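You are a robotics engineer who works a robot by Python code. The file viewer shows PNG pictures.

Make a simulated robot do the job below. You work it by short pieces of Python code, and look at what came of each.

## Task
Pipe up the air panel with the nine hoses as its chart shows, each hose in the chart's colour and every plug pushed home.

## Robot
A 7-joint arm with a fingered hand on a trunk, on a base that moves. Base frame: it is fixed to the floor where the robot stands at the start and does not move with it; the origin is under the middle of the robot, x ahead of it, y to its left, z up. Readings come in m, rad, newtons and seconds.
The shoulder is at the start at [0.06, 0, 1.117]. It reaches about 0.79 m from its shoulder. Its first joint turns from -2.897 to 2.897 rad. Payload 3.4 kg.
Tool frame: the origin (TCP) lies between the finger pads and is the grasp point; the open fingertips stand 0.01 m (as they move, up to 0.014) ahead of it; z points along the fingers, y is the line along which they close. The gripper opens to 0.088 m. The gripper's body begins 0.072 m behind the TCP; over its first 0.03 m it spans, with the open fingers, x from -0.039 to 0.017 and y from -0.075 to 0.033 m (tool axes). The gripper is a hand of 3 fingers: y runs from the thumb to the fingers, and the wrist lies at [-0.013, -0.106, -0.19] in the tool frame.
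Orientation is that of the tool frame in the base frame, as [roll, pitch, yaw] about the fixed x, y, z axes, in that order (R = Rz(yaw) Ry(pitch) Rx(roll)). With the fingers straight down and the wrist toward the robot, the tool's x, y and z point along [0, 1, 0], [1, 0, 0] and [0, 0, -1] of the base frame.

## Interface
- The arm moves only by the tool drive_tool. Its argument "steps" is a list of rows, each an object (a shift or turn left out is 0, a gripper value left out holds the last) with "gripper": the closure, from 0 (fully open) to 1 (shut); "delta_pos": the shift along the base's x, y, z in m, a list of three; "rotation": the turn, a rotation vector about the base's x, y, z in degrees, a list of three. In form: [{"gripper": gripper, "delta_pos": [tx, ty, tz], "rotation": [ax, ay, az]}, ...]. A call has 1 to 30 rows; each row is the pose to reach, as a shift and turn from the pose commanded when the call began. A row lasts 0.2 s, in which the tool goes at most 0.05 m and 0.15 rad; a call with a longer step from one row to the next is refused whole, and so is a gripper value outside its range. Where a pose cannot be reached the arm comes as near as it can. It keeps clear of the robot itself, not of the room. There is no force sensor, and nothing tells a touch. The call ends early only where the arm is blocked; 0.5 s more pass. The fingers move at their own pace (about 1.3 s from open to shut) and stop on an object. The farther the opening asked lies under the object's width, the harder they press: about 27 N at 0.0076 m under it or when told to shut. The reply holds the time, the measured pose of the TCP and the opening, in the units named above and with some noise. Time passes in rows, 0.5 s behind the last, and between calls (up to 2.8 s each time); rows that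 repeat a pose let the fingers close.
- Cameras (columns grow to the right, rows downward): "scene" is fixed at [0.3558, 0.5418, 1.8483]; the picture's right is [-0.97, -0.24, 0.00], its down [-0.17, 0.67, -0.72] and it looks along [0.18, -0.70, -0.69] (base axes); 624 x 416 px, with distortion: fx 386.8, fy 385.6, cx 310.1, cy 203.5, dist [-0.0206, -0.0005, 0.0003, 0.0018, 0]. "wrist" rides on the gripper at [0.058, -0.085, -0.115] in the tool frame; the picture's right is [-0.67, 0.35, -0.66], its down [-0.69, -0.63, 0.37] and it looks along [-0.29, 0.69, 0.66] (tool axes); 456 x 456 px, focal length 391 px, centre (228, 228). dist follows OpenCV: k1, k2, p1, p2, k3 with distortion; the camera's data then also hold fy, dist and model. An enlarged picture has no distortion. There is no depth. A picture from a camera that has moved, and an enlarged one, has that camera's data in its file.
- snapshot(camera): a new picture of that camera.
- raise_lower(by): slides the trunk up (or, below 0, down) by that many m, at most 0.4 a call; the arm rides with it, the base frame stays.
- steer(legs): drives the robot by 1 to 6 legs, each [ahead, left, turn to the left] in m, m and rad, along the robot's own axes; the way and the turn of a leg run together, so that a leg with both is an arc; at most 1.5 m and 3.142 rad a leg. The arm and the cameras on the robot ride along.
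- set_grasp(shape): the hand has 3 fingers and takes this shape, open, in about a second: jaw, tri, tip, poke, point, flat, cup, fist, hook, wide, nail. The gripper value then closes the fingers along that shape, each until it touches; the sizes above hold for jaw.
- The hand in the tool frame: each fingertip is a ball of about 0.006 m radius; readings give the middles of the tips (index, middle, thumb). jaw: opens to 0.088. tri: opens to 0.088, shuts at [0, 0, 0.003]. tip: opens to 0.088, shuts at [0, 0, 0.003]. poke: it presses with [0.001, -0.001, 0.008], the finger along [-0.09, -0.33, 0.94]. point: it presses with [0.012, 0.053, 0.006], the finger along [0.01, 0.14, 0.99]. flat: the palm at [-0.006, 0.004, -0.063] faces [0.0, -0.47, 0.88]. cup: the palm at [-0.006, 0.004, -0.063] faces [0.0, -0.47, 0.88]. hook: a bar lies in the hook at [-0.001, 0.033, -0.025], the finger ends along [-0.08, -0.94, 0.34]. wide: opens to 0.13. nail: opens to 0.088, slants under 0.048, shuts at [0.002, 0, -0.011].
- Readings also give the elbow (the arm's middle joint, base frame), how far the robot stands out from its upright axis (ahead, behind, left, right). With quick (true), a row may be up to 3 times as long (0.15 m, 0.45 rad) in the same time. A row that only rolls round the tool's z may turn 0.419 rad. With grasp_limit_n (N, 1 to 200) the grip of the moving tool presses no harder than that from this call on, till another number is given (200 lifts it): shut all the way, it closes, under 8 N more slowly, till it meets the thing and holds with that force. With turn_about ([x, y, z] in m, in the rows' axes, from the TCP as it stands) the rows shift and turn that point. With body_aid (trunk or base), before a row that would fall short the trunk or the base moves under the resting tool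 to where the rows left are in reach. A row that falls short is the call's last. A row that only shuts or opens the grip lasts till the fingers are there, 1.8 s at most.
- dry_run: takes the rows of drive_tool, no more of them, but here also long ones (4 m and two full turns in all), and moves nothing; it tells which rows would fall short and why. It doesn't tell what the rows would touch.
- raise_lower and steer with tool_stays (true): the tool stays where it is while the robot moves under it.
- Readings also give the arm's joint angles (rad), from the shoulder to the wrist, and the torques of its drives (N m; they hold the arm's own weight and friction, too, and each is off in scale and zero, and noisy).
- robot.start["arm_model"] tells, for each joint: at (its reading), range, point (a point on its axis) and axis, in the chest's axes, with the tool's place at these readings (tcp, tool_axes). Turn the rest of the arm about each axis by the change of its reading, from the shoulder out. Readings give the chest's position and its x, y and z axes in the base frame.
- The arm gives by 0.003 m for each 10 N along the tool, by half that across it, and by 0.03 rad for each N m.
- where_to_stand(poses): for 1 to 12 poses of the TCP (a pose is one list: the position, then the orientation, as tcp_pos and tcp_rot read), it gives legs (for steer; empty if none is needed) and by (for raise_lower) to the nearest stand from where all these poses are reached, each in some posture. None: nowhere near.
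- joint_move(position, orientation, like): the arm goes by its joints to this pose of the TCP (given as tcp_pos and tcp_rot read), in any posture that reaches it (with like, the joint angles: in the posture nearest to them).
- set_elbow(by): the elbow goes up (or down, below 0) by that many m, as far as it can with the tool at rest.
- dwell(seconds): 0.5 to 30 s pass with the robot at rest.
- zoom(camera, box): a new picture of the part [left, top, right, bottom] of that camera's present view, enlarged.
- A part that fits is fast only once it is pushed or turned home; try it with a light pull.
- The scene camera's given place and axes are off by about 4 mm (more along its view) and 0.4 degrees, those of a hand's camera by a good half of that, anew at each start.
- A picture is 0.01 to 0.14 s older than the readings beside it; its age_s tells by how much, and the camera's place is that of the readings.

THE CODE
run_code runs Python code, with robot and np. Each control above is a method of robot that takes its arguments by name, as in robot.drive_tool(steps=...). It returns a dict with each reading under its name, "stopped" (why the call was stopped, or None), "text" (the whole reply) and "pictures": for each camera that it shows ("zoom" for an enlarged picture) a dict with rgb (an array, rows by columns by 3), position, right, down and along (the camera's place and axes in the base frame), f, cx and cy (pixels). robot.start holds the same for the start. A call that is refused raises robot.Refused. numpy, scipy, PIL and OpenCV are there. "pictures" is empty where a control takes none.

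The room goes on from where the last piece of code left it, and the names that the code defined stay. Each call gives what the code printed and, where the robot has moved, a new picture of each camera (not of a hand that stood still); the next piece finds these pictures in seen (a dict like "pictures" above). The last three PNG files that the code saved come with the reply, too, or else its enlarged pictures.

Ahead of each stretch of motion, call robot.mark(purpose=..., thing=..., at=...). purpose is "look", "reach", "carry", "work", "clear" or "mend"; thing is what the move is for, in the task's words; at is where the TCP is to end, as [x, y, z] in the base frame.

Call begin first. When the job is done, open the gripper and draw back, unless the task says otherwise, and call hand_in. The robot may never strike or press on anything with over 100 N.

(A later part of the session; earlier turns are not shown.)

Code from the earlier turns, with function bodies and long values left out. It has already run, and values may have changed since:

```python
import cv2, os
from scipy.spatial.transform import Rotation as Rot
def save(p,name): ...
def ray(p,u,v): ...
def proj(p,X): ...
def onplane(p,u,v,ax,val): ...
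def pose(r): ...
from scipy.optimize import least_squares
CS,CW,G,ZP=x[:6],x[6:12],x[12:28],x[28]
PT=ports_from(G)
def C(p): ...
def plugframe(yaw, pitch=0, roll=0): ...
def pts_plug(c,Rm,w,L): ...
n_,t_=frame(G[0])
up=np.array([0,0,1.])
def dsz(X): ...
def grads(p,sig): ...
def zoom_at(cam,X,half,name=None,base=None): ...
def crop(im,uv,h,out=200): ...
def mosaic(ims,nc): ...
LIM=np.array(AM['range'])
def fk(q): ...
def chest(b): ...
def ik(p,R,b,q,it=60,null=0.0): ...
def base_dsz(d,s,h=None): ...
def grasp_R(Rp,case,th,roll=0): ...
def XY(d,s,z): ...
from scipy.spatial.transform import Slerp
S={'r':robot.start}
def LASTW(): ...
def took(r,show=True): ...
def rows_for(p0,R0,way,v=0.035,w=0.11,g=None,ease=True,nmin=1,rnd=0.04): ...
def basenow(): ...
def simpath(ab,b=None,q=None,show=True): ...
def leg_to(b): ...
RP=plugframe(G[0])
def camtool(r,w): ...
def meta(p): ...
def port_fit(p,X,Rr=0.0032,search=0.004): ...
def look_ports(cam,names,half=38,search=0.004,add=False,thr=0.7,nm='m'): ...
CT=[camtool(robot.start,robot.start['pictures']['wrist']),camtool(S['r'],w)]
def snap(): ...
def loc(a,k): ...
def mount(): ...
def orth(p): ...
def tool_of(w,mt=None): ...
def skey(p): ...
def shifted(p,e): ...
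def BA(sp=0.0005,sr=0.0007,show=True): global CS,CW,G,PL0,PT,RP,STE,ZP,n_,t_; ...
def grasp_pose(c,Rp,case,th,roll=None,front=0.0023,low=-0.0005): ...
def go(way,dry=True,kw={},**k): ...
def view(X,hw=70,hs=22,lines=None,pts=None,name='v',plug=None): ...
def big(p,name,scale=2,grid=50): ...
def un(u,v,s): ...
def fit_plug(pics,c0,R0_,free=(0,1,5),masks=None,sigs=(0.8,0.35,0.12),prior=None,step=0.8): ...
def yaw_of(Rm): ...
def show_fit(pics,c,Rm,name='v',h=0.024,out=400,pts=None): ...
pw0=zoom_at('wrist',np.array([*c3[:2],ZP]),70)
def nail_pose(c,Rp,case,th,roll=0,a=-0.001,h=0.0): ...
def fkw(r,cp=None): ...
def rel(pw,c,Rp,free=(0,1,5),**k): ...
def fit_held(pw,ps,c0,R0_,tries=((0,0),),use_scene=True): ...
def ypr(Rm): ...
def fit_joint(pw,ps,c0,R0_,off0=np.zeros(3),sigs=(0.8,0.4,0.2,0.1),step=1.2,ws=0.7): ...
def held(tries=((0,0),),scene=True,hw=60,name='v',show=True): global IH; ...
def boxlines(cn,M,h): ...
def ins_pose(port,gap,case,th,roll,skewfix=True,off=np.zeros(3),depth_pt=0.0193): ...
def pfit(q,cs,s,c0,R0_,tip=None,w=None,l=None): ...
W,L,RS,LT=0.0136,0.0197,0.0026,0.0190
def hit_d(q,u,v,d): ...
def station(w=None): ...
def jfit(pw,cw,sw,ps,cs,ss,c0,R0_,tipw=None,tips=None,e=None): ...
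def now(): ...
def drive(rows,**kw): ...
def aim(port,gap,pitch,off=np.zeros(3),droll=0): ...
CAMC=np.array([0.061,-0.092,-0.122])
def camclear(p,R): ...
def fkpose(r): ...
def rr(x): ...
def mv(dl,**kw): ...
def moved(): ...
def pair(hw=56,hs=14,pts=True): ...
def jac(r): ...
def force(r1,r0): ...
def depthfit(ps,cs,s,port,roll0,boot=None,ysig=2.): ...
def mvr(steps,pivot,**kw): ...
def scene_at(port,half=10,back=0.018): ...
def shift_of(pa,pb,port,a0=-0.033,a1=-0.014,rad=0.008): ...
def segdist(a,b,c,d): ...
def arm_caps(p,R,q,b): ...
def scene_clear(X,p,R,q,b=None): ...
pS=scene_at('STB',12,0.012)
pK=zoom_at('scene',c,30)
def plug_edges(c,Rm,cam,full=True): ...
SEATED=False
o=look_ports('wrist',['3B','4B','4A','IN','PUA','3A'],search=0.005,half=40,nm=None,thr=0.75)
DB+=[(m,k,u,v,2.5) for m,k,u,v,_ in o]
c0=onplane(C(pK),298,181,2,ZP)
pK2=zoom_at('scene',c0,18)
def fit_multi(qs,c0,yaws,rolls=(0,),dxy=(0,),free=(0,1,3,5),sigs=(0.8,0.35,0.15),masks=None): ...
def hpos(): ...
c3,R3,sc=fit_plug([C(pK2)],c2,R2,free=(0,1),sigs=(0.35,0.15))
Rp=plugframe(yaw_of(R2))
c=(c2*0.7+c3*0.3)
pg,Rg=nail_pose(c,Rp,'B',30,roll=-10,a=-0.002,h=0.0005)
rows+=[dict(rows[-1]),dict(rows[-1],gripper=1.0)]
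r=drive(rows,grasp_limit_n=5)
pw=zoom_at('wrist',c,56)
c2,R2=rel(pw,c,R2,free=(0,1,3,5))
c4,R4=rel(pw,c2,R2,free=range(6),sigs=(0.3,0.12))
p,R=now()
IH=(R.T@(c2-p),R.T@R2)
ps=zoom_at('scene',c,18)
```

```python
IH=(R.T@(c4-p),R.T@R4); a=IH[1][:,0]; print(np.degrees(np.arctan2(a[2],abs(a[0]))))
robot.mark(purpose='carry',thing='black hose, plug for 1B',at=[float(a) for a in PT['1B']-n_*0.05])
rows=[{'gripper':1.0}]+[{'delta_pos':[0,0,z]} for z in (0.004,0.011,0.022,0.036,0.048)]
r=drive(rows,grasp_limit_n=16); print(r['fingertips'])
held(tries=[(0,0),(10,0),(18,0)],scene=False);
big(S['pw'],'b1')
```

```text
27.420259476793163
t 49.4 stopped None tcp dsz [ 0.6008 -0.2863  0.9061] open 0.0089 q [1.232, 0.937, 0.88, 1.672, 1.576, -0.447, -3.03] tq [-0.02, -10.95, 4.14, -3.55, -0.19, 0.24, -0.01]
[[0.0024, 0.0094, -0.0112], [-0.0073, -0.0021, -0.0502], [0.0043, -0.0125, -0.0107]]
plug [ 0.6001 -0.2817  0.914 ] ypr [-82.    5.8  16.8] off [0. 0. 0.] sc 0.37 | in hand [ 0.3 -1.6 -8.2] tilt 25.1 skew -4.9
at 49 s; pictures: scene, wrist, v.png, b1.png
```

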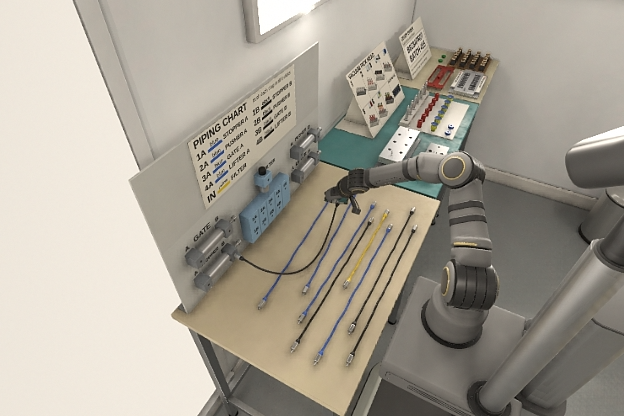

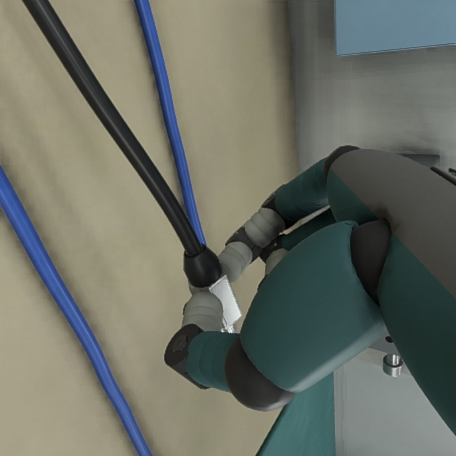

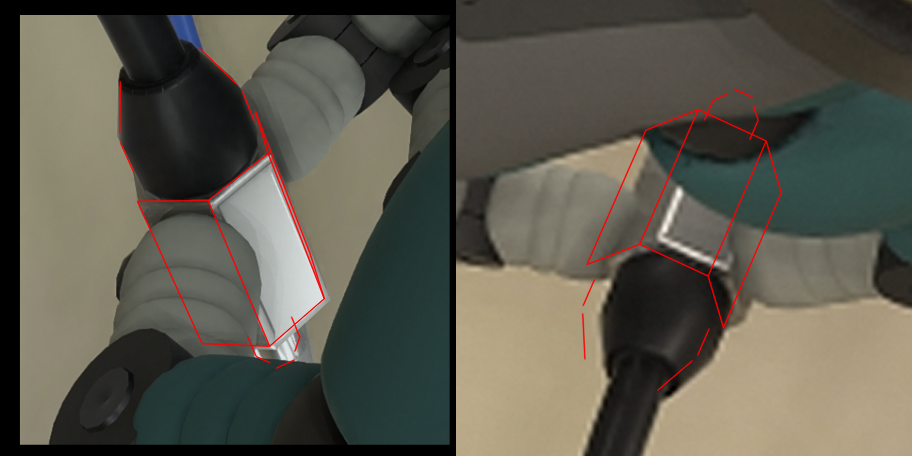

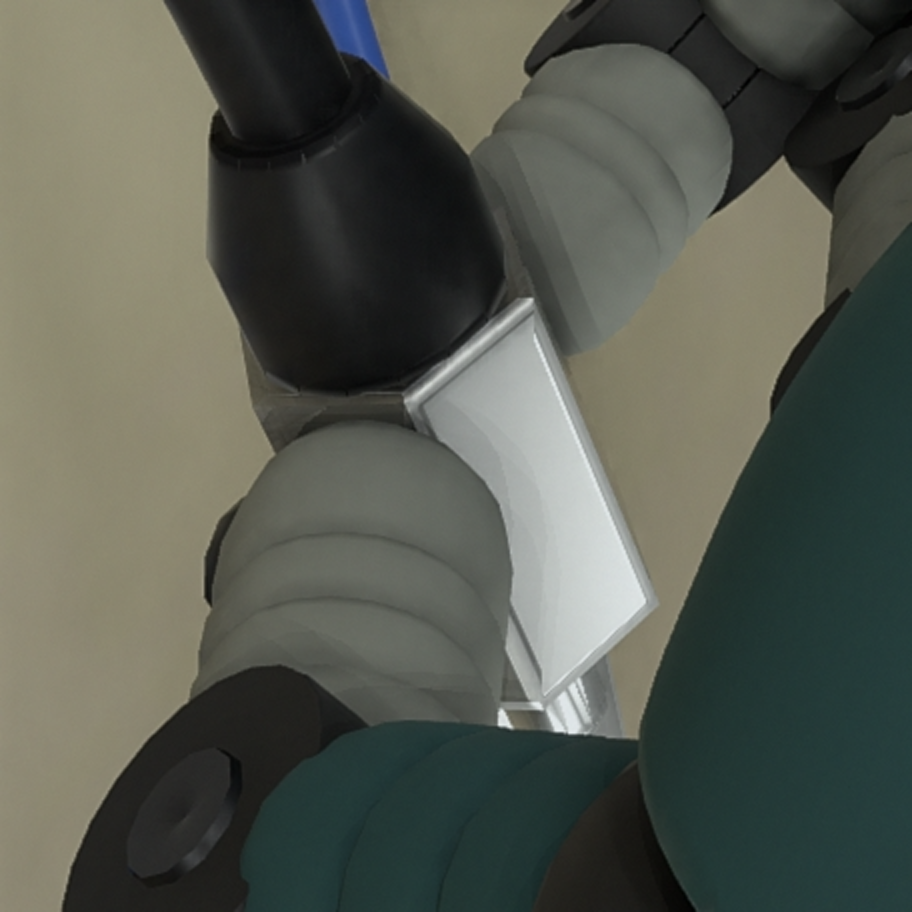

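```python
p,R=now()
c,Rm=jfit(S['pw'],[('b',2,403,400),('b',1,531,297),('f',1,658,605),('f',2,543,706),('b',3,255,410)],2,None,[],1,p+R@IH[0],R@IH[1])
def setIH(c,Rm):
    global IH
    p,R=now(); IH=(R.T@(c-p),R.T@Rm); a=IH[1][:,0]
    print('plug',dsz(c),'ypr',ypr(Rm),'| in hand',np.round(IH[0]*1000,1),'tilt',round(np.degrees(np.arctan2(a[2],abs(a[0]))),1),'skew',round(np.degrees(np.arcsin(a[1])),1))
setIH(c,Rm); show_fit([C(S['pw']),C(S['ps'])],c,Rm,out=400)
def level_pose(port,gap,case,roll,pitch=0,off=np.zeros(3)):
    a=IH[1][:,0]; th=np.degrees(np.arctan2(a[2],abs(a[0])))+pitch
    R=grasp_R(RP,case,th,roll); at=n_*np.cos(np.radians(pitch))+up*np.sin(np.radians(pitch))
    R=Rot.align_vectors([at],[R@a])[0].as_matrix()@R
    return PT[port]-n_*gap+off-R@(IH[0]+a*LT),R
for roll in (0,-15):
    pi_,Ri=level_pose('1B',0.03,'B',roll)
    Rm_=Slerp([0,1],Rot.from_matrix([R,Ri]))(0.5).as_matrix()
    way=[(XY(0.64,-0.15,0.965),Rm_),(pi_,Ri)]
    rows,ab=rows_for(p,R,way,v=0.03,w=0.1,rnd=0.08); print(len(rows)); simpath(ab)
    print(robot.dry_run(steps=rows)['text'])
print(S['r']['text'])
```

```text
res [ 0.6  0.4 -0.8  0.4 -0.2 -0.5  0.5  0.8 -0.  -1.1  0.   0.   0.   0. ]
plug [ 0.6003 -0.2822  0.9143] ypr [-81.3   7.1  15.8] | in hand [-0.3 -1.6 -8.2] tilt 23.8 skew -4.5
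16
end q [ 0.42  1.04  0.27  1.05  0.6   1.05 -2.38] err 0.0552 elbow [ 0.3662 -0.0715  1.2195] wrist [ 0.6514 -0.1234  1.1026] sw 0.529 margin [1.59 1.02 1.62 0.81 1.13 0.96 0.  ]
would fall short: row 1, 2, 3, 4, 5, 6, 7, 8, 9, 10, 11, 12, 13, 14, 15, 16 (row 1: joint 7 at its end (1 is at the shoulder); short by 0.008 m and 0.052 rad; another posture of the arm reaches the last pose; with body_aid the robot looks for a place from which the rows are in reach)
fingertips at the last pose, as now bent (base frame): [[0.676, -0.183, 0.933], [0.668, -0.192, 0.973], [0.671, -0.204, 0.932]]
16
end q [ 0.17  0.93 -0.03  1.14  0.63  0.95 -2.35] err 0.0716 elbow [ 0.3676 -0.0211  1.2441] wrist [ 0.6514 -0.0753  1.1249] sw 0.518 margin [1.61 1.13 1.63 0.78 1.12 1.06 0.  ]
would fall short: row 1, 2, 3, 4, 5, 6, 7, 8, 9, 10, 11, 12, 13, 14, 15, 16 (row 1: joint 7 at its end (1 is at the shoulder); short by 0.008 m and 0.052 rad; another posture of the arm reaches the last pose; with body_aid the robot looks for a place from which the rows are in reach)
fingertips at the last pose, as now bent (base frame): [[0.676, -0.183, 0.93], [0.671, -0.182, 0.971], [0.672, -0.203, 0.935]]
t: 49.4
tcp_pos: [0.509, -0.4288, 0.9061]
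tcp_rot: [-2.941, 0.518, 1.629]
opening: 0.0089
shape: nail
fingertips: [[0.0024, 0.0094, -0.0112], [-0.0073, -0.0021, -0.0502], [0.0043, -0.0125, -0.0107]]
joint angles: [1.232, 0.937, 0.88, 1.672, 1.576, -0.447, -3.03]
joint torques: [-0.02, -10.95, 4.14, -3.55, -0.19, 0.24, -0.01]
elbow: [0.1871, -0.2432, 1.2555]
joints allow a turn about the tool's z of: [0.0, 0.0]
trunk travel left (down, up): [-0.59, 0.0]
robot x, y, heading: [0.0822, -0.0041, -0.25]
stands out: [0.561, 0.278, 0.276, 0.311]
chest position: [0.0829, -0.0083, 1.1154]
chest axes: [[0.9688, -0.248, 0.0003], [0.248, 0.9688, 0.0001], [-0.0003, -0.0001, 1.0]]
at 49 s; pictures: scene, wrist, v.png
```

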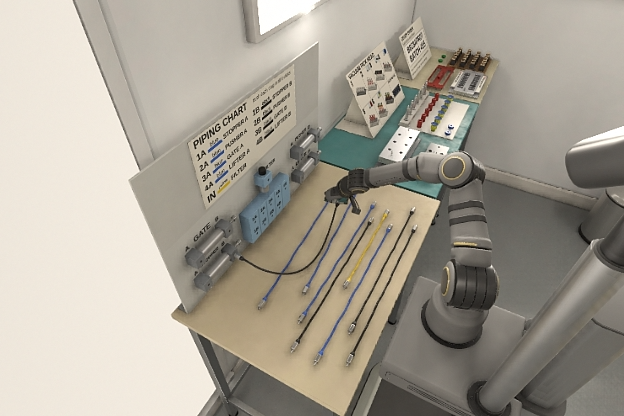

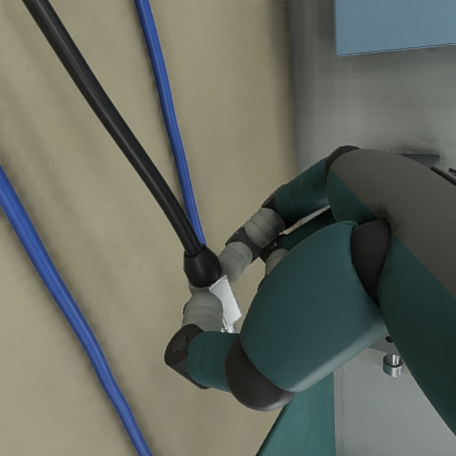

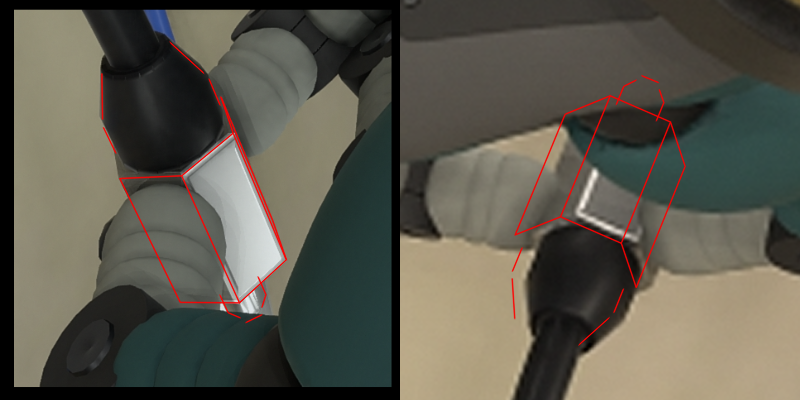

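```python
def fkb(q,b=None):
    b=basenow() if b is None else b; cp,cR=chest(b); x,Rx,pts,_=fk(q); return cp+cR@x,cR@Rx,(cR@pts.T).T+cp
def ik_like(p,R,like,b=None):
    b=basenow() if b is None else b; q=np.array(like,float)
    for k in range(25):
        q,e,_=ik(p,R,b,q); x,Rx,pts,axs=fk(q); J=np.vstack([np.cross(axs,x-pts).T,0.2*axs.T]); nv=np.linalg.svd(J)[2][-1]
        st=nv*(nv@(like-q))
        if np.linalg.norm(st)<2e-3: break
        q=q+st*min(1,0.2/np.linalg.norm(st))
    q,e,_=ik(p,R,b,q); return q,e
def jpath(q0,q1,pt=None,n=9,b=None):
    for f in np.linspace(0,1,n):
        q=q0+(q1-q0)*f; x,Rx,pts=fkb(q,b); X=x+Rx@(IH[0] if pt is None else pt)
        print(round(f,2),'plug',dsz(X),'dir',np.round(dsz(Rx@IH[1][:,0]),2),'cam',np.round(dsz(x+Rx@CAMC),3),'wrist',np.round(dsz(pts[5]),3))
q0=np.array(S['r']['joint angles'])
pi_,Ri=level_pose('1B',0.05,'B',-5,off=up*0.02)
for like in ([0.5,1.0,0.5,1.2,0.0,0.9,-2.2],[0.8,1.2,1.0,1.2,-0.4,0.9,-1.9]):
    q1,e=ik_like(pi_,Ri,np.array(like)); print(np.round(q1,2),round(e,4)); jpath(q0,q1)
```

```text
[ 0.64  0.96  0.64  1.24  0.19  0.91 -2.18] 0.0001
0.0 plug [ 0.5984 -0.2788  0.914 ] dir [ 0.15 -0.98  0.12] cam [ 0.5   -0.187  0.996] wrist [ 0.509 -0.216  1.093]
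0.12 plug [ 0.6504 -0.2612  0.9357] dir [ 0.27 -0.94  0.19] cam [ 0.528 -0.183  0.997] wrist [ 0.526 -0.207  1.096]
0.25 plug [ 0.6928 -0.2296  0.9561] dir [ 0.4  -0.88  0.25] cam [ 0.552 -0.174  1.001] wrist [ 0.543 -0.197  1.099]
0.38 plug [ 0.7228 -0.1877  0.9718] dir [ 0.54 -0.79  0.28] cam [ 0.571 -0.16   1.006] wrist [ 0.559 -0.186  1.103]
0.5 plug [ 0.7386 -0.1408  0.9803] dir [ 0.69 -0.66  0.3 ] cam [ 0.584 -0.145  1.011] wrist [ 0.575 -0.173  1.107]
0.62 plug [ 0.7404 -0.0949  0.9809] dir [ 0.82 -0.5   0.28] cam [ 0.591 -0.131  1.015] wrist [ 0.59  -0.159  1.112]
0.75 plug [ 0.7298 -0.0559  0.9744] dir [ 0.92 -0.33  0.23] cam [ 0.593 -0.119  1.021] wrist [ 0.605 -0.144  1.118]
0.88 plug [ 0.71   -0.0283  0.9633] dir [ 0.98 -0.15  0.13] cam [ 0.592 -0.11   1.028] wrist [ 0.618 -0.127  1.124]
1.0 plug [ 0.6847 -0.0146  0.9514] dir [ 1.  0. -0.] cam [ 0.59  -0.105  1.039] wrist [ 0.631 -0.108  1.131]
[ 0.84  1.16  1.07  1.24 -0.35  0.93 -1.9 ] 0.0
0.0 plug [ 0.5984 -0.2788  0.914 ] dir [ 0.15 -0.98  0.12] cam [ 0.5   -0.187  0.996] wrist [ 0.509 -0.216  1.093]
0.12 plug [ 0.6597 -0.2536  0.9429] dir [ 0.28 -0.94  0.19] cam [ 0.533 -0.179  1.001] wrist [ 0.528 -0.204  1.098]
0.25 plug [ 0.7064 -0.2124  0.9705] dir [ 0.42 -0.87  0.25] cam [ 0.561 -0.164  1.008] wrist [ 0.546 -0.192  1.104]
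0.38 plug [ 0.7354 -0.1616  0.9914] dir [ 0.58 -0.77  0.28] cam [ 0.58  -0.146  1.015] wrist [ 0.563 -0.179  1.109]
0.5 plug [ 0.7466 -0.1093  1.002 ] dir [ 0.72 -0.62  0.3 ] cam [ 0.591 -0.129  1.021] wrist [ 0.578 -0.165  1.114]
0.62 plug [ 0.7425 -0.0632  1.0009] dir [ 0.85 -0.45  0.28] cam [ 0.595 -0.115  1.025] wrist [ 0.593 -0.151  1.119]
0.75 plug [ 0.7275 -0.0299  0.9895] dir [ 0.94 -0.27  0.23] cam [ 0.595 -0.106  1.028] wrist [ 0.607 -0.137  1.124]
0.88 plug [ 0.7067 -0.0134  0.9713] dir [ 0.99 -0.11  0.13] cam [ 0.593 -0.104  1.032] wrist [ 0.62  -0.123  1.128]
1.0 plug [ 0.6848 -0.0146  0.9514] dir [ 1. -0.  0.] cam [ 0.59  -0.105  1.039] wrist [ 0.631 -0.108  1.131]
at 49 s; pictures: none, as the robot has not moved
```

```python
p,R=now(); cN=p+R@IH[0]
pi_,Ri=level_pose('1B',0.03,'B',-5)
out=[]
for f in (0.35,0.5,0.65,0.8):
  for d_ in (0.58,0.61,0.64):
    Rv=Slerp([0,1],Rot.from_matrix([R,Ri]))(f).as_matrix(); cv=XY(d_,-0.282+f*0.267,0.95); pv=cv-Rv@IH[0]
    for like in ([0.5,0.7,0.2,1.6,0.8,0.5,-2.4],[0.8,0.9,0.7,1.6,0.2,0.5,-2.0],[0.3,0.7,-0.2,1.6,1.2,0.5,-2.6]):
        q1,e=ik_like(pv,Rv,np.array(like))
        if e>1e-3: continue
        X=np.array([dsz(fkb(q0+(q1-q0)*g)[0]+fkb(q0+(q1-q0)*g)[1]@IH[0]) for g in np.linspace(0,1,11)])
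        ln=np.linalg.norm(np.diff(X,axis=0),axis=1).sum()+np.linalg.norm(dsz(pi_+Ri@IH[0])-X[-1])
        out.append((round(ln,3),f,d_,np.round(q1,2).tolist(),X[:,0].max().round(3),X[:,2].min().round(3),X[:,2].max().round(3)))
for o in sorted(out)[:16]: print(o)
```

```text
(np.float64(0.318), 0.35, 0.64, [0.48, 0.64, 0.0, 1.63, 0.82, 0.43, -2.06], np.float64(0.655), np.float64(0.913), np.float64(0.95))
(np.float64(0.32), 0.35, 0.61, [0.56, 0.55, 0.06, 1.77, 0.88, 0.4, -2.17], np.float64(0.634), np.float64(0.914), np.float64(0.95))
(np.float64(0.32), 0.5, 0.64, [0.52, 0.63, 0.09, 1.65, 0.81, 0.53, -2.21], np.float64(0.662), np.float64(0.914), np.float64(0.95))
(np.float64(0.321), 0.5, 0.64, [0.24, 0.64, -0.26, 1.65, 1.09, 0.64, -2.36], np.float64(0.652), np.float64(0.898), np.float64(0.95))
(np.float64(0.325), 0.65, 0.64, [0.24, 0.64, -0.21, 1.64, 1.05, 0.75, -2.46], np.float64(0.662), np.float64(0.903), np.float64(0.95))
(np.float64(0.328), 0.5, 0.61, [0.59, 0.54, 0.14, 1.79, 0.86, 0.5, -2.31], np.float64(0.643), np.float64(0.914), np.float64(0.95))
(np.float64(0.329), 0.35, 0.64, [0.22, 0.66, -0.33, 1.63, 1.12, 0.54, -2.23], np.float64(0.645), np.float64(0.891), np.float64(0.95))
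(np.float64(0.33), 0.5, 0.61, [0.27, 0.55, -0.24, 1.79, 1.12, 0.62, -2.45], np.float64(0.632), np.float64(0.898), np.float64(0.95))
(np.float64(0.331), 0.65, 0.64, [0.53, 0.63, 0.16, 1.64, 0.77, 0.63, -2.32], np.float64(0.673), np.float64(0.914), np.float64(0.95))
(np.float64(0.332), 0.35, 0.61, [0.26, 0.57, -0.3, 1.77, 1.16, 0.51, -2.34], np.float64(0.623), np.float64(0.892), np.float64(0.95))
(np.float64(0.333), 0.35, 0.58, [0.64, 0.48, 0.11, 1.9, 0.95, 0.38, -2.29], np.float64(0.618), np.float64(0.914), np.float64(0.95))
(np.float64(0.339), 0.65, 0.61, [0.27, 0.55, -0.2, 1.78, 1.07, 0.72, -2.54], np.float64(0.643), np.float64(0.902), np.float64(0.95))
(np.float64(0.34), 0.8, 0.64, [0.22, 0.66, -0.17, 1.6, 1.0, 0.86, -2.54], np.float64(0.674), np.float64(0.907), np.float64(0.95))
(np.float64(0.343), 0.65, 0.61, [0.59, 0.55, 0.19, 1.78, 0.82, 0.61, -2.41], np.float64(0.653), np.float64(0.914), np.float64(0.95))
(np.float64(0.344), 0.35, 0.64, [0.8, 0.68, 0.42, 1.63, 0.27, 0.34, -1.67], np.float64(0.668), np.float64(0.914), np.float64(0.954))
(np.float64(0.344), 0.5, 0.58, [0.66, 0.47, 0.17, 1.92, 0.93, 0.48, -2.42], np.float64(0.626), np.float64(0.914), np.float64(0.95))
at 49 s; pictures: none, as the robot has not moved
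```

```python
def jmove(p,R,like):
    S['e']=np.zeros(6)
    r=robot.joint_move(position=[float(a) for a in p],orientation=[float(a) for a in Rot.from_matrix(R).as_euler('xyz')],like=[float(a) for a in like]); took(r)
    w=snap(); CT.append(camtool(r,w)); pn,Rn=now()
    print('  err mm',np.round(dsz(pn-p)*1000,1),'deg',np.round(np.degrees(dsz(Rot.from_matrix(Rn@R.T).as_rotvec())),2)); return r
f=0.5; Rv=Slerp([0,1],Rot.from_matrix([R,Ri]))(f).as_matrix(); cv=XY(0.63,-0.282+f*0.267,0.955); pv=cv-Rv@IH[0]
q1,e=ik_like(pv,Rv,np.array([0.65,0.66,0.28,1.65,0.55,0.48,-2.0])); print(q1); jpath(q0,q1,n=5)
robot.mark(purpose='carry',thing='black hose, plug for 1B',at=[float(a) for a in pi_])
r=jmove(pv,Rv,q1)
r=go([(pi_-n_*0.02+up*0.005,Ri),(pi_,Ri)],v=0.03,w=0.11,rnd=0.03)
if r is not None:
    held(scene=False); big(S['pw'],'b1')
    pB=zoom_at('scene',PT['1B']-n_*0.035,18); big(pB,'b2',1.5)
```

```text
[ 0.723   0.6092  0.3349  1.6943  0.5894  0.466  -2.0799]
0.0 plug [ 0.5984 -0.2788  0.914 ] dir [ 0.15 -0.98  0.12] cam [ 0.5   -0.187  0.996] wrist [ 0.509 -0.216  1.093]
0.25 plug [ 0.6386 -0.2578  0.9331] dir [ 0.28 -0.93  0.21] cam [ 0.516 -0.18   0.995] wrist [ 0.516 -0.201  1.094]
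0.5 plug [ 0.6608 -0.219   0.9474] dir [ 0.46 -0.86  0.23] cam [ 0.523 -0.168  1.003] wrist [ 0.522 -0.19   1.102]
0.75 plug [ 0.6579 -0.1774  0.9533] dir [ 0.63 -0.75  0.17] cam [ 0.516 -0.156  1.019] wrist [ 0.527 -0.18   1.117]
1.0 plug [ 0.63   -0.1485  0.955 ] dir [ 0.76 -0.65  0.05] cam [ 0.5   -0.149  1.044] wrist [ 0.529 -0.17   1.138]
Traceback (most recent call last):
  File "code66", line 10, in <module>
    r=jmove(pv,Rv,q1)
  File "code66", line 4, in jmove
    r=robot.joint_move(position=[float(a) for a in p],orientation=[float(a) for a in Rot.from_matrix(R).as_euler('xyz')],like=[float(a) for a in like]); took(r)
Refused: it found no way there; nothing moved
at 49 s; pictures: scene, wrist
```

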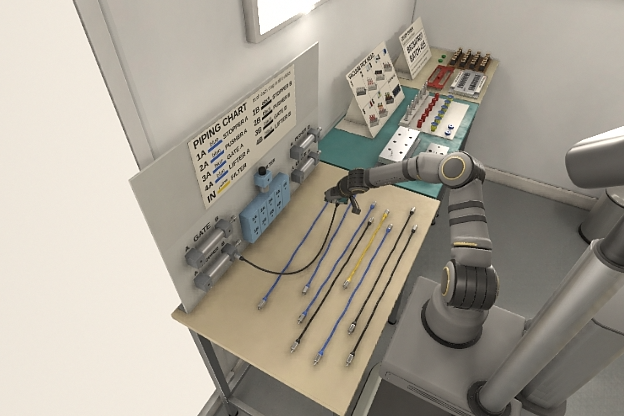

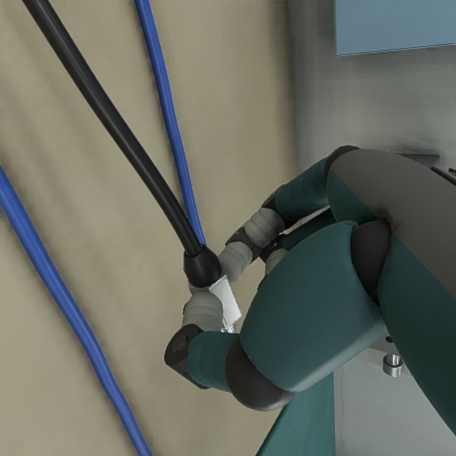

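```python
def rows_joint(qs,n,b=None):
    """rows that follow a path of postures"""
    qs=np.array(qs); T=np.concatenate([[0],np.cumsum(np.linalg.norm(np.diff(qs,axis=0),axis=1))]); x0,R0_,_=fkb(qs[0],b); rows=[]
    sp=np.ones(n); sp[[0,-1]]=0.5
    for f in np.cumsum(sp)/sp.sum()*T[-1]:
        q=np.array([np.interp(f,T,qs[:,k]) for k in range(7)]); x,Rx,_=fkb(q,b)
        rows.append({'delta_pos':(x-x0).tolist(),'rotation':np.degrees(Rot.from_matrix(Rx@R0_.T).as_rotvec()).tolist()})
    return rows
rows=rows_joint([q0,q1],10)
print(robot.dry_run(steps=rows)['text'])
for dz in (0.01,0.03):
    print(robot.dry_run(steps=[{'delta_pos':[0,0,dz]}])['text'])
for rv in ([0,0,-3],[0,0,3]):
    print(rv,robot.dry_run(steps=[{'rotation':rv}])['text'][:150])
# postures along the elbow's circle at the present pose
x,Rx,_=fkb(q0); q=q0.copy()
LIM0=LIM.copy(); LIM[6]=[-3.5,3.5]
for i in range(12):
    xx,RR,pts,axs=fk(q); J=np.vstack([np.cross(axs,xx-pts).T,0.2*axs.T]); nv=np.linalg.svd(J)[2][-1]; nv*=-np.sign(nv[2])
    q,e,pts=ik(x,Rx,basenow(),q+nv*0.25); print(np.round(q,2),np.round(dsz(pts[3]),3))
LIM[:]=LIM0
```

```text
every row is in reach
fingertips at the last pose, as now bent (base frame): [[0.579, -0.298, 0.955], [0.57, -0.295, 0.996], [0.561, -0.311, 0.958]]
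every row is in reach
fingertips at the last pose, as now bent (base frame): [[0.52, -0.423, 0.923], [0.517, -0.412, 0.964], [0.499, -0.421, 0.927]]
would fall short: row 1 (row 1: joint 7 at its end (1 is at the shoulder); short by 0.02 m and 0.017 rad; another posture of the arm reaches the last pose; with body_aid the robot looks for a place from which the rows are in reach)
fingertips at the last pose, as now bent (base frame): [[0.52, -0.423, 0.943], [0.517, -0.412, 0.984], [0.499, -0.421, 0.947]]
[0, 0, -3] every row is in reach
fingertips at the last pose, as now bent (base frame): [[0.521, -0.423, 0.913], [0.518, -0.412, 0.954], [0.499, -0.42, 0.917]]
[0, 0, 3] would fall short: row 1 (row 1: joint 7 at its end (1 is at the shoulder); short by 0.002 m and 0.052 rad; another posture of the arm reaches the last
[ 1.13  0.86  0.74  1.67  1.69 -0.35 -3.04] [ 0.254 -0.166  1.267]
[ 1.04  0.8   0.61  1.67  1.81 -0.28 -3.08] [ 0.264 -0.152  1.276]
[ 0.96  0.77  0.5   1.67  1.94 -0.22 -3.15] [ 0.272 -0.139  1.282]
[ 0.89  0.74  0.4   1.67  2.09 -0.18 -3.26] [ 0.279 -0.128  1.286]
[ 0.83  0.73  0.32  1.67  2.25 -0.15 -3.38] [ 0.284 -0.12   1.288]
[ 0.79  0.72  0.27  1.67  2.4  -0.13 -3.5 ] [ 0.288 -0.115  1.289]
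[ 0.79  0.72  0.27  1.67  2.4  -0.13 -3.5 ] [ 0.288 -0.115  1.289]
[ 0.79  0.72  0.27  1.67  2.4  -0.13 -3.5 ] [ 0.288 -0.115  1.289]
[ 0.79  0.72  0.27  1.67  2.4  -0.13 -3.5 ] [ 0.288 -0.115  1.289]
[ 0.79  0.72  0.27  1.67  2.4  -0.13 -3.5 ] [ 0.288 -0.115  1.289]
[ 0.79  0.72  0.27  1.67  2.4  -0.13 -3.5 ] [ 0.288 -0.115  1.289]
[ 0.79  0.72  0.27  1.67  2.4  -0.13 -3.5 ] [ 0.288 -0.115  1.289]
at 49 s; pictures: scene, wrist
```

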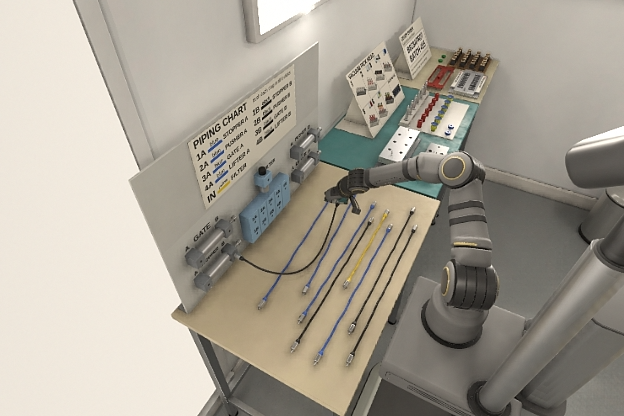

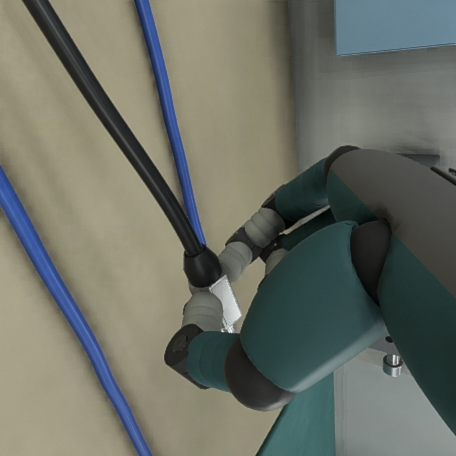

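```python
p,R=now()
rows=rows_joint([q0,q1],9)
pe=p+np.array(rows[-1]['delta_pos']); Re=Rot.from_rotvec(np.radians(rows[-1]['rotation'])).as_matrix()@R
r2,ab=rows_for(pe,Re,[(pi_-n_*0.02+up*0.005,Ri),(pi_,Ri)],v=0.03,w=0.11,rnd=0.03)
def as_rows(ab,p,R,g=None):
    o=[{'delta_pos':(a-p).tolist(),'rotation':np.degrees(Rot.from_matrix(B@R.T).as_rotvec()).tolist()} for a,B in ab]
    if g is not None:
        for x in o: x['gripper']=float(g)
    return o
rows+=as_rows(ab,p,R); d=robot.dry_run(steps=rows)['text']; print(len(rows),d)
if d.startswith('every'):
    r=drive(rows); print(dsz(now()[0]-pi_)*1000)
    held(scene=False); big(S['pw'],'b1')
    pB=zoom_at('scene',PT['1B']-n_*0.035,18); big(pB,'b2',1.5)
```

```text
18 would fall short: row 1 (row 1: joint 7 at its end (1 is at the shoulder); short by 0.014 m and 0.052 rad; another posture of the arm reaches the last pose; with body_aid the robot looks for a place from which the rows are in reach)
fingertips at the last pose, as now bent (base frame): [[0.676, -0.183, 0.932], [0.669, -0.189, 0.972], [0.671, -0.204, 0.933]]
at 49 s; pictures: scene, wrist
```

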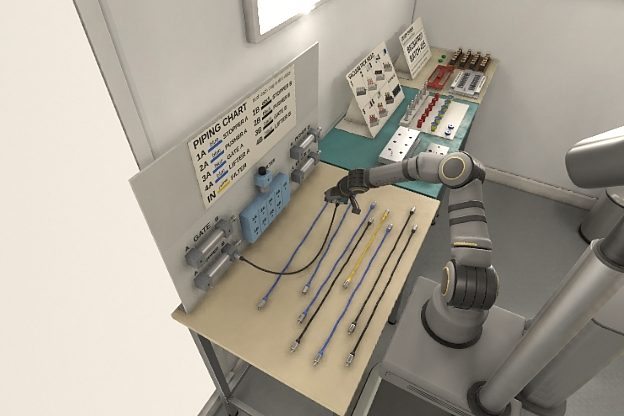

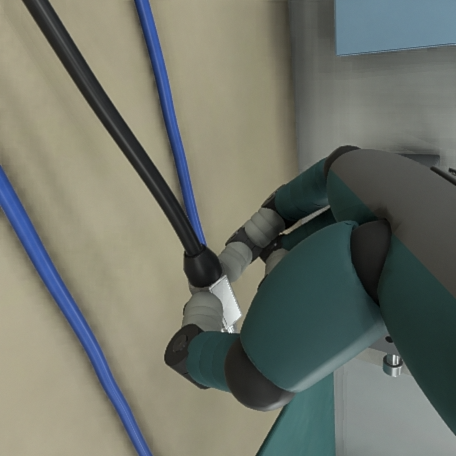

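```python
qa=q0+0.15*(q1-q0)+np.array([0,0,0,0,0,0,0.13])
rows=rows_joint([q0,qa,q1],10)+as_rows(ab,p,R); d=robot.dry_run(steps=rows)['text']; print(len(rows),d)
if d.startswith('every'):
    r=drive(rows); print(dsz(now()[0]-pi_)*1000)
    held(scene=False); big(S['pw'],'b1')
    pB=zoom_at('scene',PT['1B']-n_*0.035,18); big(pB,'b2',1.5)
```

```text
19 every row is in reach
fingertips at the last pose, as now bent (base frame): [[0.676, -0.183, 0.932], [0.669, -0.189, 0.972], [0.671, -0.204, 0.933]]
t 53.8 stopped None tcp dsz [ 0.71   -0.0153  0.924 ] open 0.0074 q [0.353, 1.002, 0.204, 1.077, 0.578, 1.007, -2.349] tq [-0.5, -13.43, 1.11, -4.92, 0.29, 0.17, 0.05]
[ 2.9762 -1.2817 -0.4915]
plug [ 0.7078 -0.0166  0.9313] ypr [ 5.5  9.2 10. ] off [0. 0. 0.] sc 0.25 | in hand [-0.4 -2.5 -8.5] tilt 13.7 skew 0.1
at 54 s; pictures: scene, wrist, v.png, b1.png, b2.png
```

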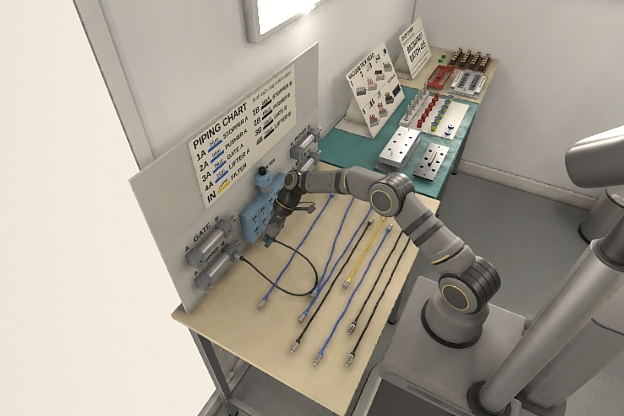

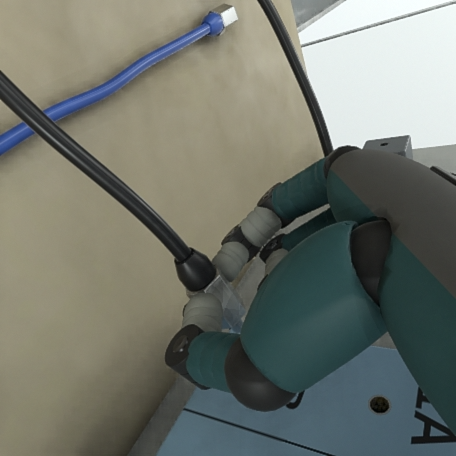

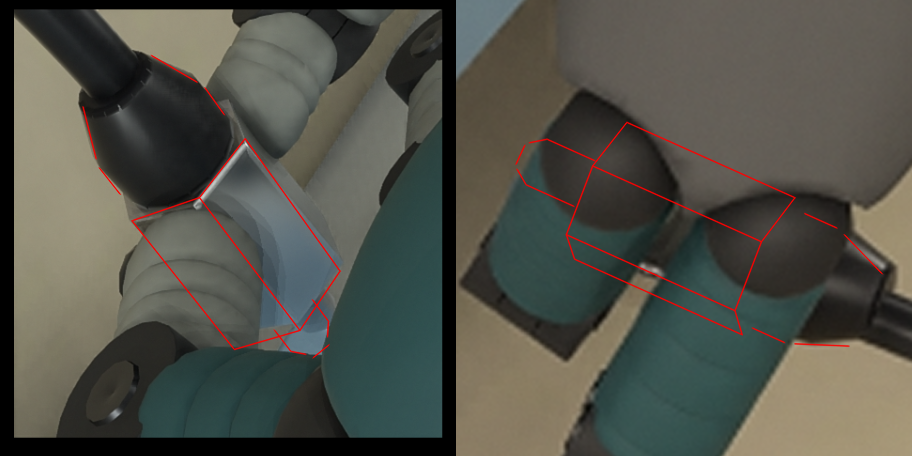

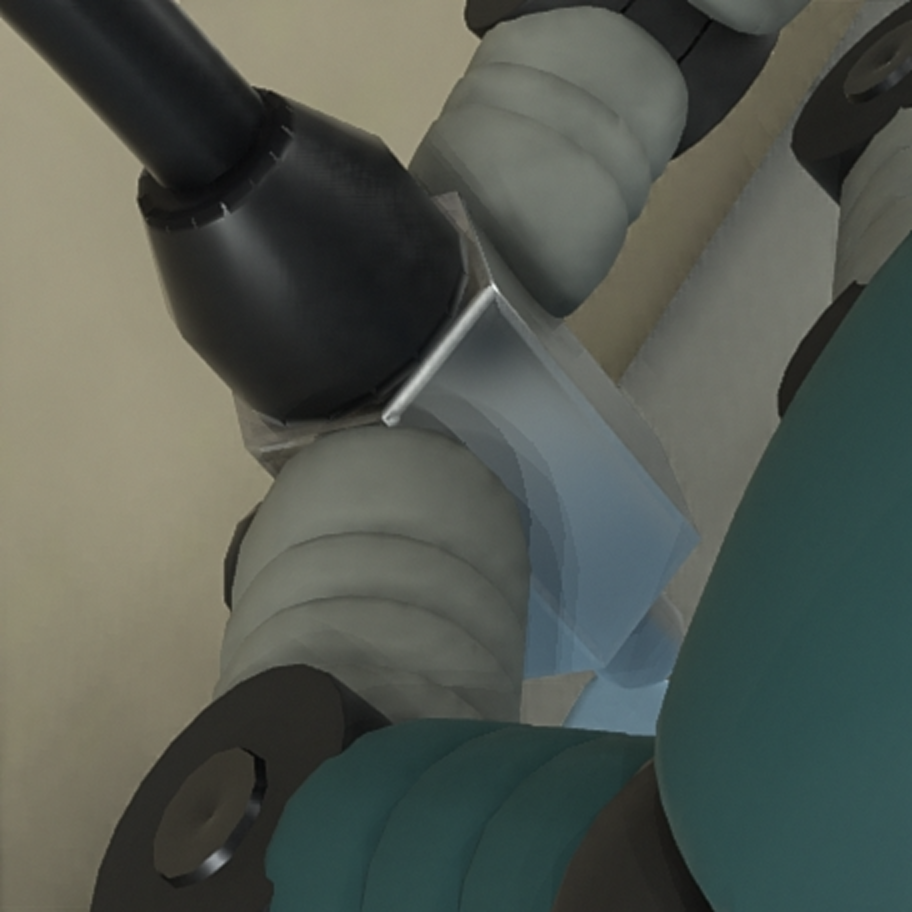

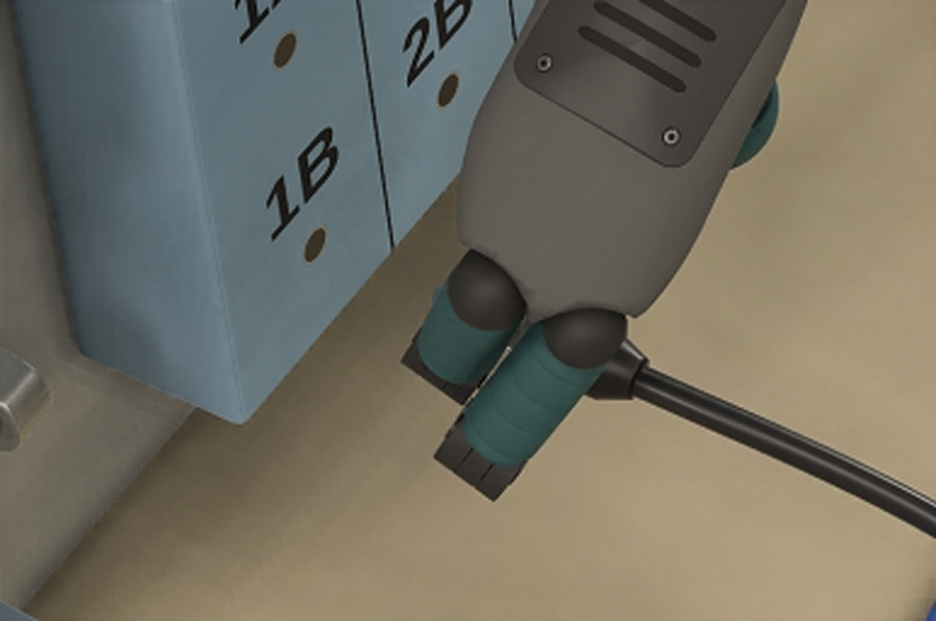

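```python
pA=S['pw']
o=look_ports('wrist',['1A','STA','2B','2A','GAA'],search=0.005,half=40,nm='m',thr=0.75)
def locate(o,sp=0.0007,sr=0.001,extra=None):
    """shift of this stand from port sightings"""
    def rr(e):
        r=[(proj(C(shifted(m,e)),PT[k])-[u,v])/np.hypot(2,0.00025*m['f']/np.linalg.norm(PT[k]-m['position'])) for m,k,u,v,_ in o]
        return np.concatenate(r+[e/([sp]*3+[sr]*3)]+([extra(e)] if extra else []))
    s2=least_squares(rr,np.zeros(6),x_scale=0.001); S['e']=s2.x; print('stand shift',np.round(dsz(s2.x[:3])*1000,1),np.round(s2.fun,1)); return s2.x
e=locate(o); DB+=[(m,k,u,v,3) for m,k,u,v,_ in o]
p,R=now()
c,Rm=jfit(pA,[('b',2,390,425),('b',1,496,287),('f',1,700,540),('f',2,600,671),('b',3,246,448),('b',0,455,192)],2,None,[],1,p+R@IH[0],R@IH[1],e=e)
setIH(c,Rm); show_fit([C(shifted(pA,e)),C(pB)],c,Rm,out=456,h=0.035,pts=[c-Rm[:,0]*0.0222,c+Rm[:,0]*LT])
print('tip - port',dsz(c+Rm[:,0]*LT-PT['1B'])*1000, S['r']['fingertips'])
```

```text
1A 0.84 [-1.01 -0.42] | STA 0.89 [-1.94 -0.22] | 
stand shift [-0.4  0.6  0.5] [ 0.3 -0.3 -0.  -0.1 -0.3  1.   0.6  0.1 -0.1  0.3]
res [-0.5 -0.8  0.3  0.4 -1.   0.1  0.9 -0.2 -0.3  0.8  0.7 -0.4 -0.   0.   0.   0. ]
plug [ 0.7055 -0.0164  0.9331] ypr [11.7  5.3 17.5] | in hand [  1.   -2.9 -10.4] tilt 17.0 skew 6.6
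tip - port [-29.7659   1.9836   3.4187] [[0.0054, 0.0079, -0.0108], [-0.0073, -0.0021, -0.0502], [0.0031, -0.0126, -0.0105]]
at 54 s; pictures: m.png, v.png
```

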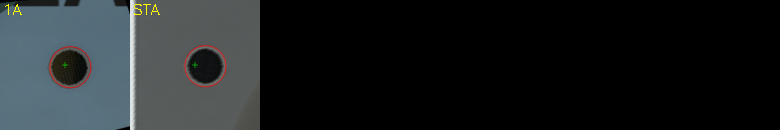

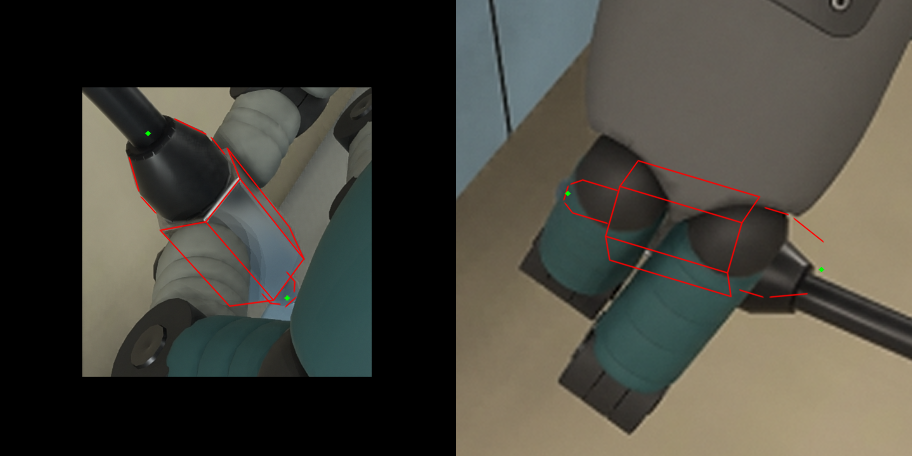

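```python
q=C(pw0); c_,R_,sc=fit_plug([q],XY(0.5953,0.2394,0.8684),plugframe(1.252),free=range(6),sigs=(0.3,0.1)); print(dsz(c_),ypr(R_),sc)
# unwrap the picture along the plug's axis
v=q['position']-c_; v/=np.linalg.norm(v); a=R_[:,0]; sd=np.cross(a,v); sd/=np.linalg.norm(sd)
aa=np.arange(22,-32,-0.05)/1000; ss=np.arange(-10,10,0.05)/1000
pts=c_+aa[None,:,None]*a+ss[:,None,None]*sd
uv=proj(q,pts.reshape(-1,3)).reshape(len(ss),len(aa),2).astype(np.float32)
im=cv2.remap(np.asarray(q['rgb']).astype(np.uint8),uv[...,0],uv[...,1],cv2.INTER_CUBIC)
for k in range(20,-31,-5): cv2.line(im,(int((22-k)*20),0),(int((22-k)*20),30),(255,0,0),1); cv2.putText(im,str(k),(int((22-k)*20)+2,14),0,0.45,(255,0,0),1)
for k in range(-8,9,2): cv2.line(im,(1060,int((k+10)*20)),(1080,int((k+10)*20)),(255,0,0),1)
save(im,'b1'); print(np.degrees(np.arcsin(a@v)))
```

```text
[0.595  0.2397 0.8694] [87.7  2.4  1.6] 0.5773191604778227
3.261357678737623
at 54 s; pictures: b1.png
```

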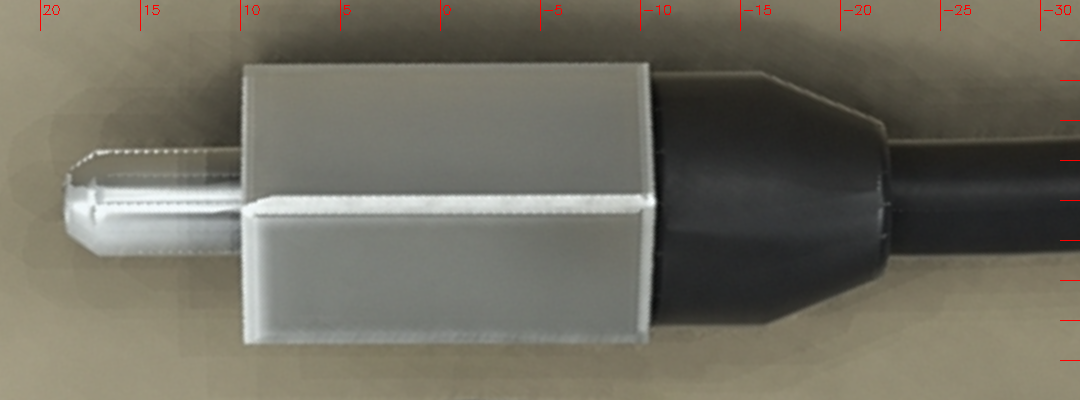

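```python
W,L,RS,LT=0.0137,0.0198,0.0026,0.0191
PROF={'boot':(np.array([-0.022,-0.016,-0.0099]),np.array([0.0039,0.0063,0.0063])),'stem':(np.array([0.0099,0.0175,0.0191]),np.array([0.0026,0.0026,0.0014]))}
def sil_res(q,uv,c,Rm,part):
    """signed distance (m) by which the ray misses the turned part"""
    o,d=ray(q,*uv); o=Rm.T@(o-c); d=Rm.T@d; A,Rr=PROF[part]
    am=A.mean(); t0=(np.array([am,0,0])-o)@d; t=t0+np.linspace(-0.012,0.012,241); X=o+t[:,None]*d
    rho=np.hypot(X[:,1],X[:,2]); ac=np.clip(X[:,0],A[0],A[-1]); dr=rho-np.interp(ac,A,Rr); da=np.maximum(A[0]-X[:,0],X[:,0]-A[-1])
    sdv=np.where((dr>0)&(da>0),np.hypot(dr,da),np.maximum(dr,da)); return sdv.min()
def gfit(ow,os_,c0=None,R0_=None,ymid=None,quiet=False,port=None):
    """ow, os_: (picture, scale, list of (kind,k,u,v)); kind f,b: hex corner; t: tip centre; boot, stem: outline point; e: centre of boot's end"""
    p,R=now(); c0=p+R@IH[0] if c0 is None else c0; R0_=R@IH[1] if R0_ is None else R0_
    qw=C(shifted(ow[0],S['e'])); qs=C(os_[0]) if os_ else None
    def one(q,s,obs,c,Rm,k_,sg):
        F,B=pts_plug(c,Rm,W*k_,L*k_); ppm=q['f']/np.linalg.norm(c-q['position']); o=[]
        for a,k,u,v in obs:
            uv=np.array(un(u,v,s))
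            if a in 'fb': o+=list((proj(q,(F if a=='f' else B)[k])-uv)/ppm/sg)
            elif a=='t': o+=list((proj(q,c+Rm[:,0]*LT*k_)-uv)/ppm/sg)
            elif a=='e': o+=list((proj(q,c-Rm[:,0]*0.022*k_)-uv)/ppm/sg)
            else: o.append(sil_res(q,uv,c,Rm,a)/sg)
        return o
    def rr(x):
        Rm=R0_@Rot.from_rotvec(x[3:6]).as_matrix(); c=x[:3]
        o=one(qw,ow[1],ow[2],c,Rm,x[6],0.00012)
        if os_: o+=one(qs,os_[1],os_[2],c+x[7:10],Rm,x[6],0.00025)
        o+=[(x[6]-1)/0.005]+list(x[7:10]/0.0005)
        if ymid is not None: o.append(((R.T@(c-p))[1]-ymid)/0.001)
        return np.array(o)
    s2=least_squares(rr,[*c0,0,0,0,1,0,0,0],x_scale=[.001]*3+[.03]*3+[.01]+[.001]*3,diff_step=None,loss='soft_l1',f_scale=2)
    c,Rm=s2.x[:3],R0_@Rot.from_rotvec(s2.x[3:6]).as_matrix()
    if not quiet: print('res',np.round(s2.fun,1))
    setIH(c,Rm)
    if port: print('tip - port',np.round(dsz(c+Rm[:,0]*LT+0.5*s2.x[7:10]-PT[port])*1000,1),'scene off',np.round(dsz(s2.x[7:10])*1000,1))
    return c,Rm
def pts(kind,l): return [(kind,0,u,v) for u,v in l]
def ymid(): f=S['r']['fingertips']; return (f[0][1]+f[2][1])/2
ow=[('b',2,390,425),('b',1,496,287),('f',1,700,540),('f',2,600,671),('b',3,246,448),('b',0,455,192)]+pts('boot',[(139,205),(160,275),(182,338),(232,392),(275,91),(330,113),(380,136),(410,172)])
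c,Rm=gfit((pA,2,ow),(pB,1.5,pts('boot',[(648,362),(633,399),(630,341),(600,400),(642,380)])),ymid=ymid(),port='1B')
show_fit([C(shifted(pA,S['e'])),C(pB)],c,Rm,out=456,h=0.035,pts=[c-Rm[:,0]*0.022,c+Rm[:,0]*LT])
```

```text
res [-1.  -1.5 -0.5  0.2 -1.   0.2  1.  -0.4 -0.1  0.6  0.5  0.3  0.7 -0.   1.4  1.1 -0.1  1.2  1.3  0.3  0.   1.4  0.2  0.  -1.   0.4  0.8  2.5 -1.1  0.7]
plug [ 0.7067 -0.0152  0.9319] ypr [11.3  6.1 17.5] | in hand [ 0.1 -1.7 -8.9] tilt 16.3 skew 6.1
tip - port [-28.3   3.7   2.2] scene off [ 0.1  1.3 -0.6]
at 54 s; pictures: v.png
```

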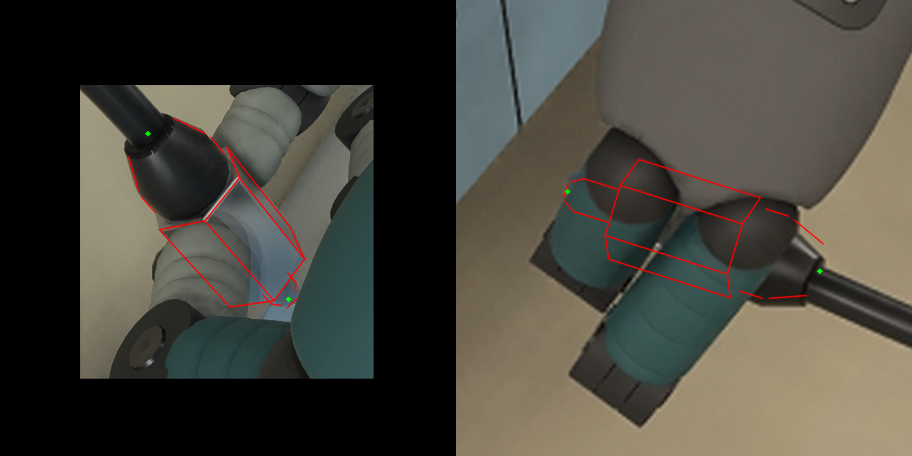

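```python
def aim(port,gap,pitch,off=np.zeros(3),droll=0,yaw=0):
    p,R=now(); a=R@IH[1][:,0]; at=RP@plugframe(np.radians(yaw),np.radians(pitch))[:,0]
    R2=Rot.from_rotvec(at*np.radians(droll)).as_matrix()@Rot.align_vectors([at],[a])[0].as_matrix()@R
    return PT[port]-n_*gap+off-R2@(IH[0]+IH[1][:,0]*LT),R2
def lean(R): 
    z=R[:,2]; return round(np.degrees(np.arcsin(z@n_)),1)
pi_,Ri=aim('1B',0.010,4.5,droll=18,yaw=1.5); print(lean(Ri),camclear(pi_,Ri))
rows,ab=rows_for(*now(),[(pi_,Ri)],v=0.012,w=0.1); q=simpath(ab); print(scene_clear(PT['1B']-n_*0.012,pi_,Ri,q))
robot.mark(purpose='carry',thing='black hose, plug for 1B',at=[float(a) for a in pi_])
r=go([(pi_,Ri)],v=0.012,w=0.1)
def shots(port,hs=14,hw=56,ports=(),back=0.02):
    p,R=now(); c=p+R@IH[0]
    o=look_ports('wrist',ports,search=0.005,half=40,nm=None,thr=0.78) if ports else []
    if o: locate(o); DB.extend([(m,k,u,v,3) for m,k,u,v,_ in o])
    pA=zoom_at('wrist',c,hw); pB=zoom_at('scene',(c+PT[port])/2,hs); S['pw'],S['ps']=pA,pB
    a=cv2.resize(np.asarray(pA['rgb']).astype(np.uint8),None,fx=1.5,fy=1.5,interpolation=cv2.INTER_CUBIC); save(a,'b1')
    b=cv2.resize(np.asarray(pB['rgb']).astype(np.uint8),None,fx=1.5,fy=1.5,interpolation=cv2.INTER_CUBIC); save(b[:520,:800],'b2')
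    return pA,pB
pA,pB=shots('1B',ports=['1A','2B','2A','STA'])
```

```text
20.3 [ 0.6389 -0.1167  0.9927]
end q [ 0.47  1.25  0.38  0.78  0.64  1.16 -2.21] err 0.0002 elbow [ 0.3769 -0.0877  1.17  ] wrist [ 0.6674 -0.1539  1.0756] sw 0.554 margin [2.39 0.81 2.19 0.75 2.22 0.84 0.67]
-0.009006746965285669
t 55.8 stopped None tcp dsz [ 0.7262 -0.0125  0.9231] open 0.0079 q [0.445, 1.21, 0.297, 0.831, 0.728, 1.164, -2.244] tq [0.06, -14.18, 1.89, -4.86, 0.54, 0.27, 0.01]
  err mm [-1.4 -1.   0.9] deg [ 0.03 -0.07  0.12]
1A 0.0 [6.5 0.4] | 2A 0.38 [ 0.64 -0.04] | STA 0.9 [-1.81  0.36] | 
stand shift [-0.4  0.1 -0.1] [-0.2 -0.3 -0.5  0.3 -0.1 -0.   0.1  0.3]
at 56 s; pictures: scene, wrist, b1.png, b2.png
```

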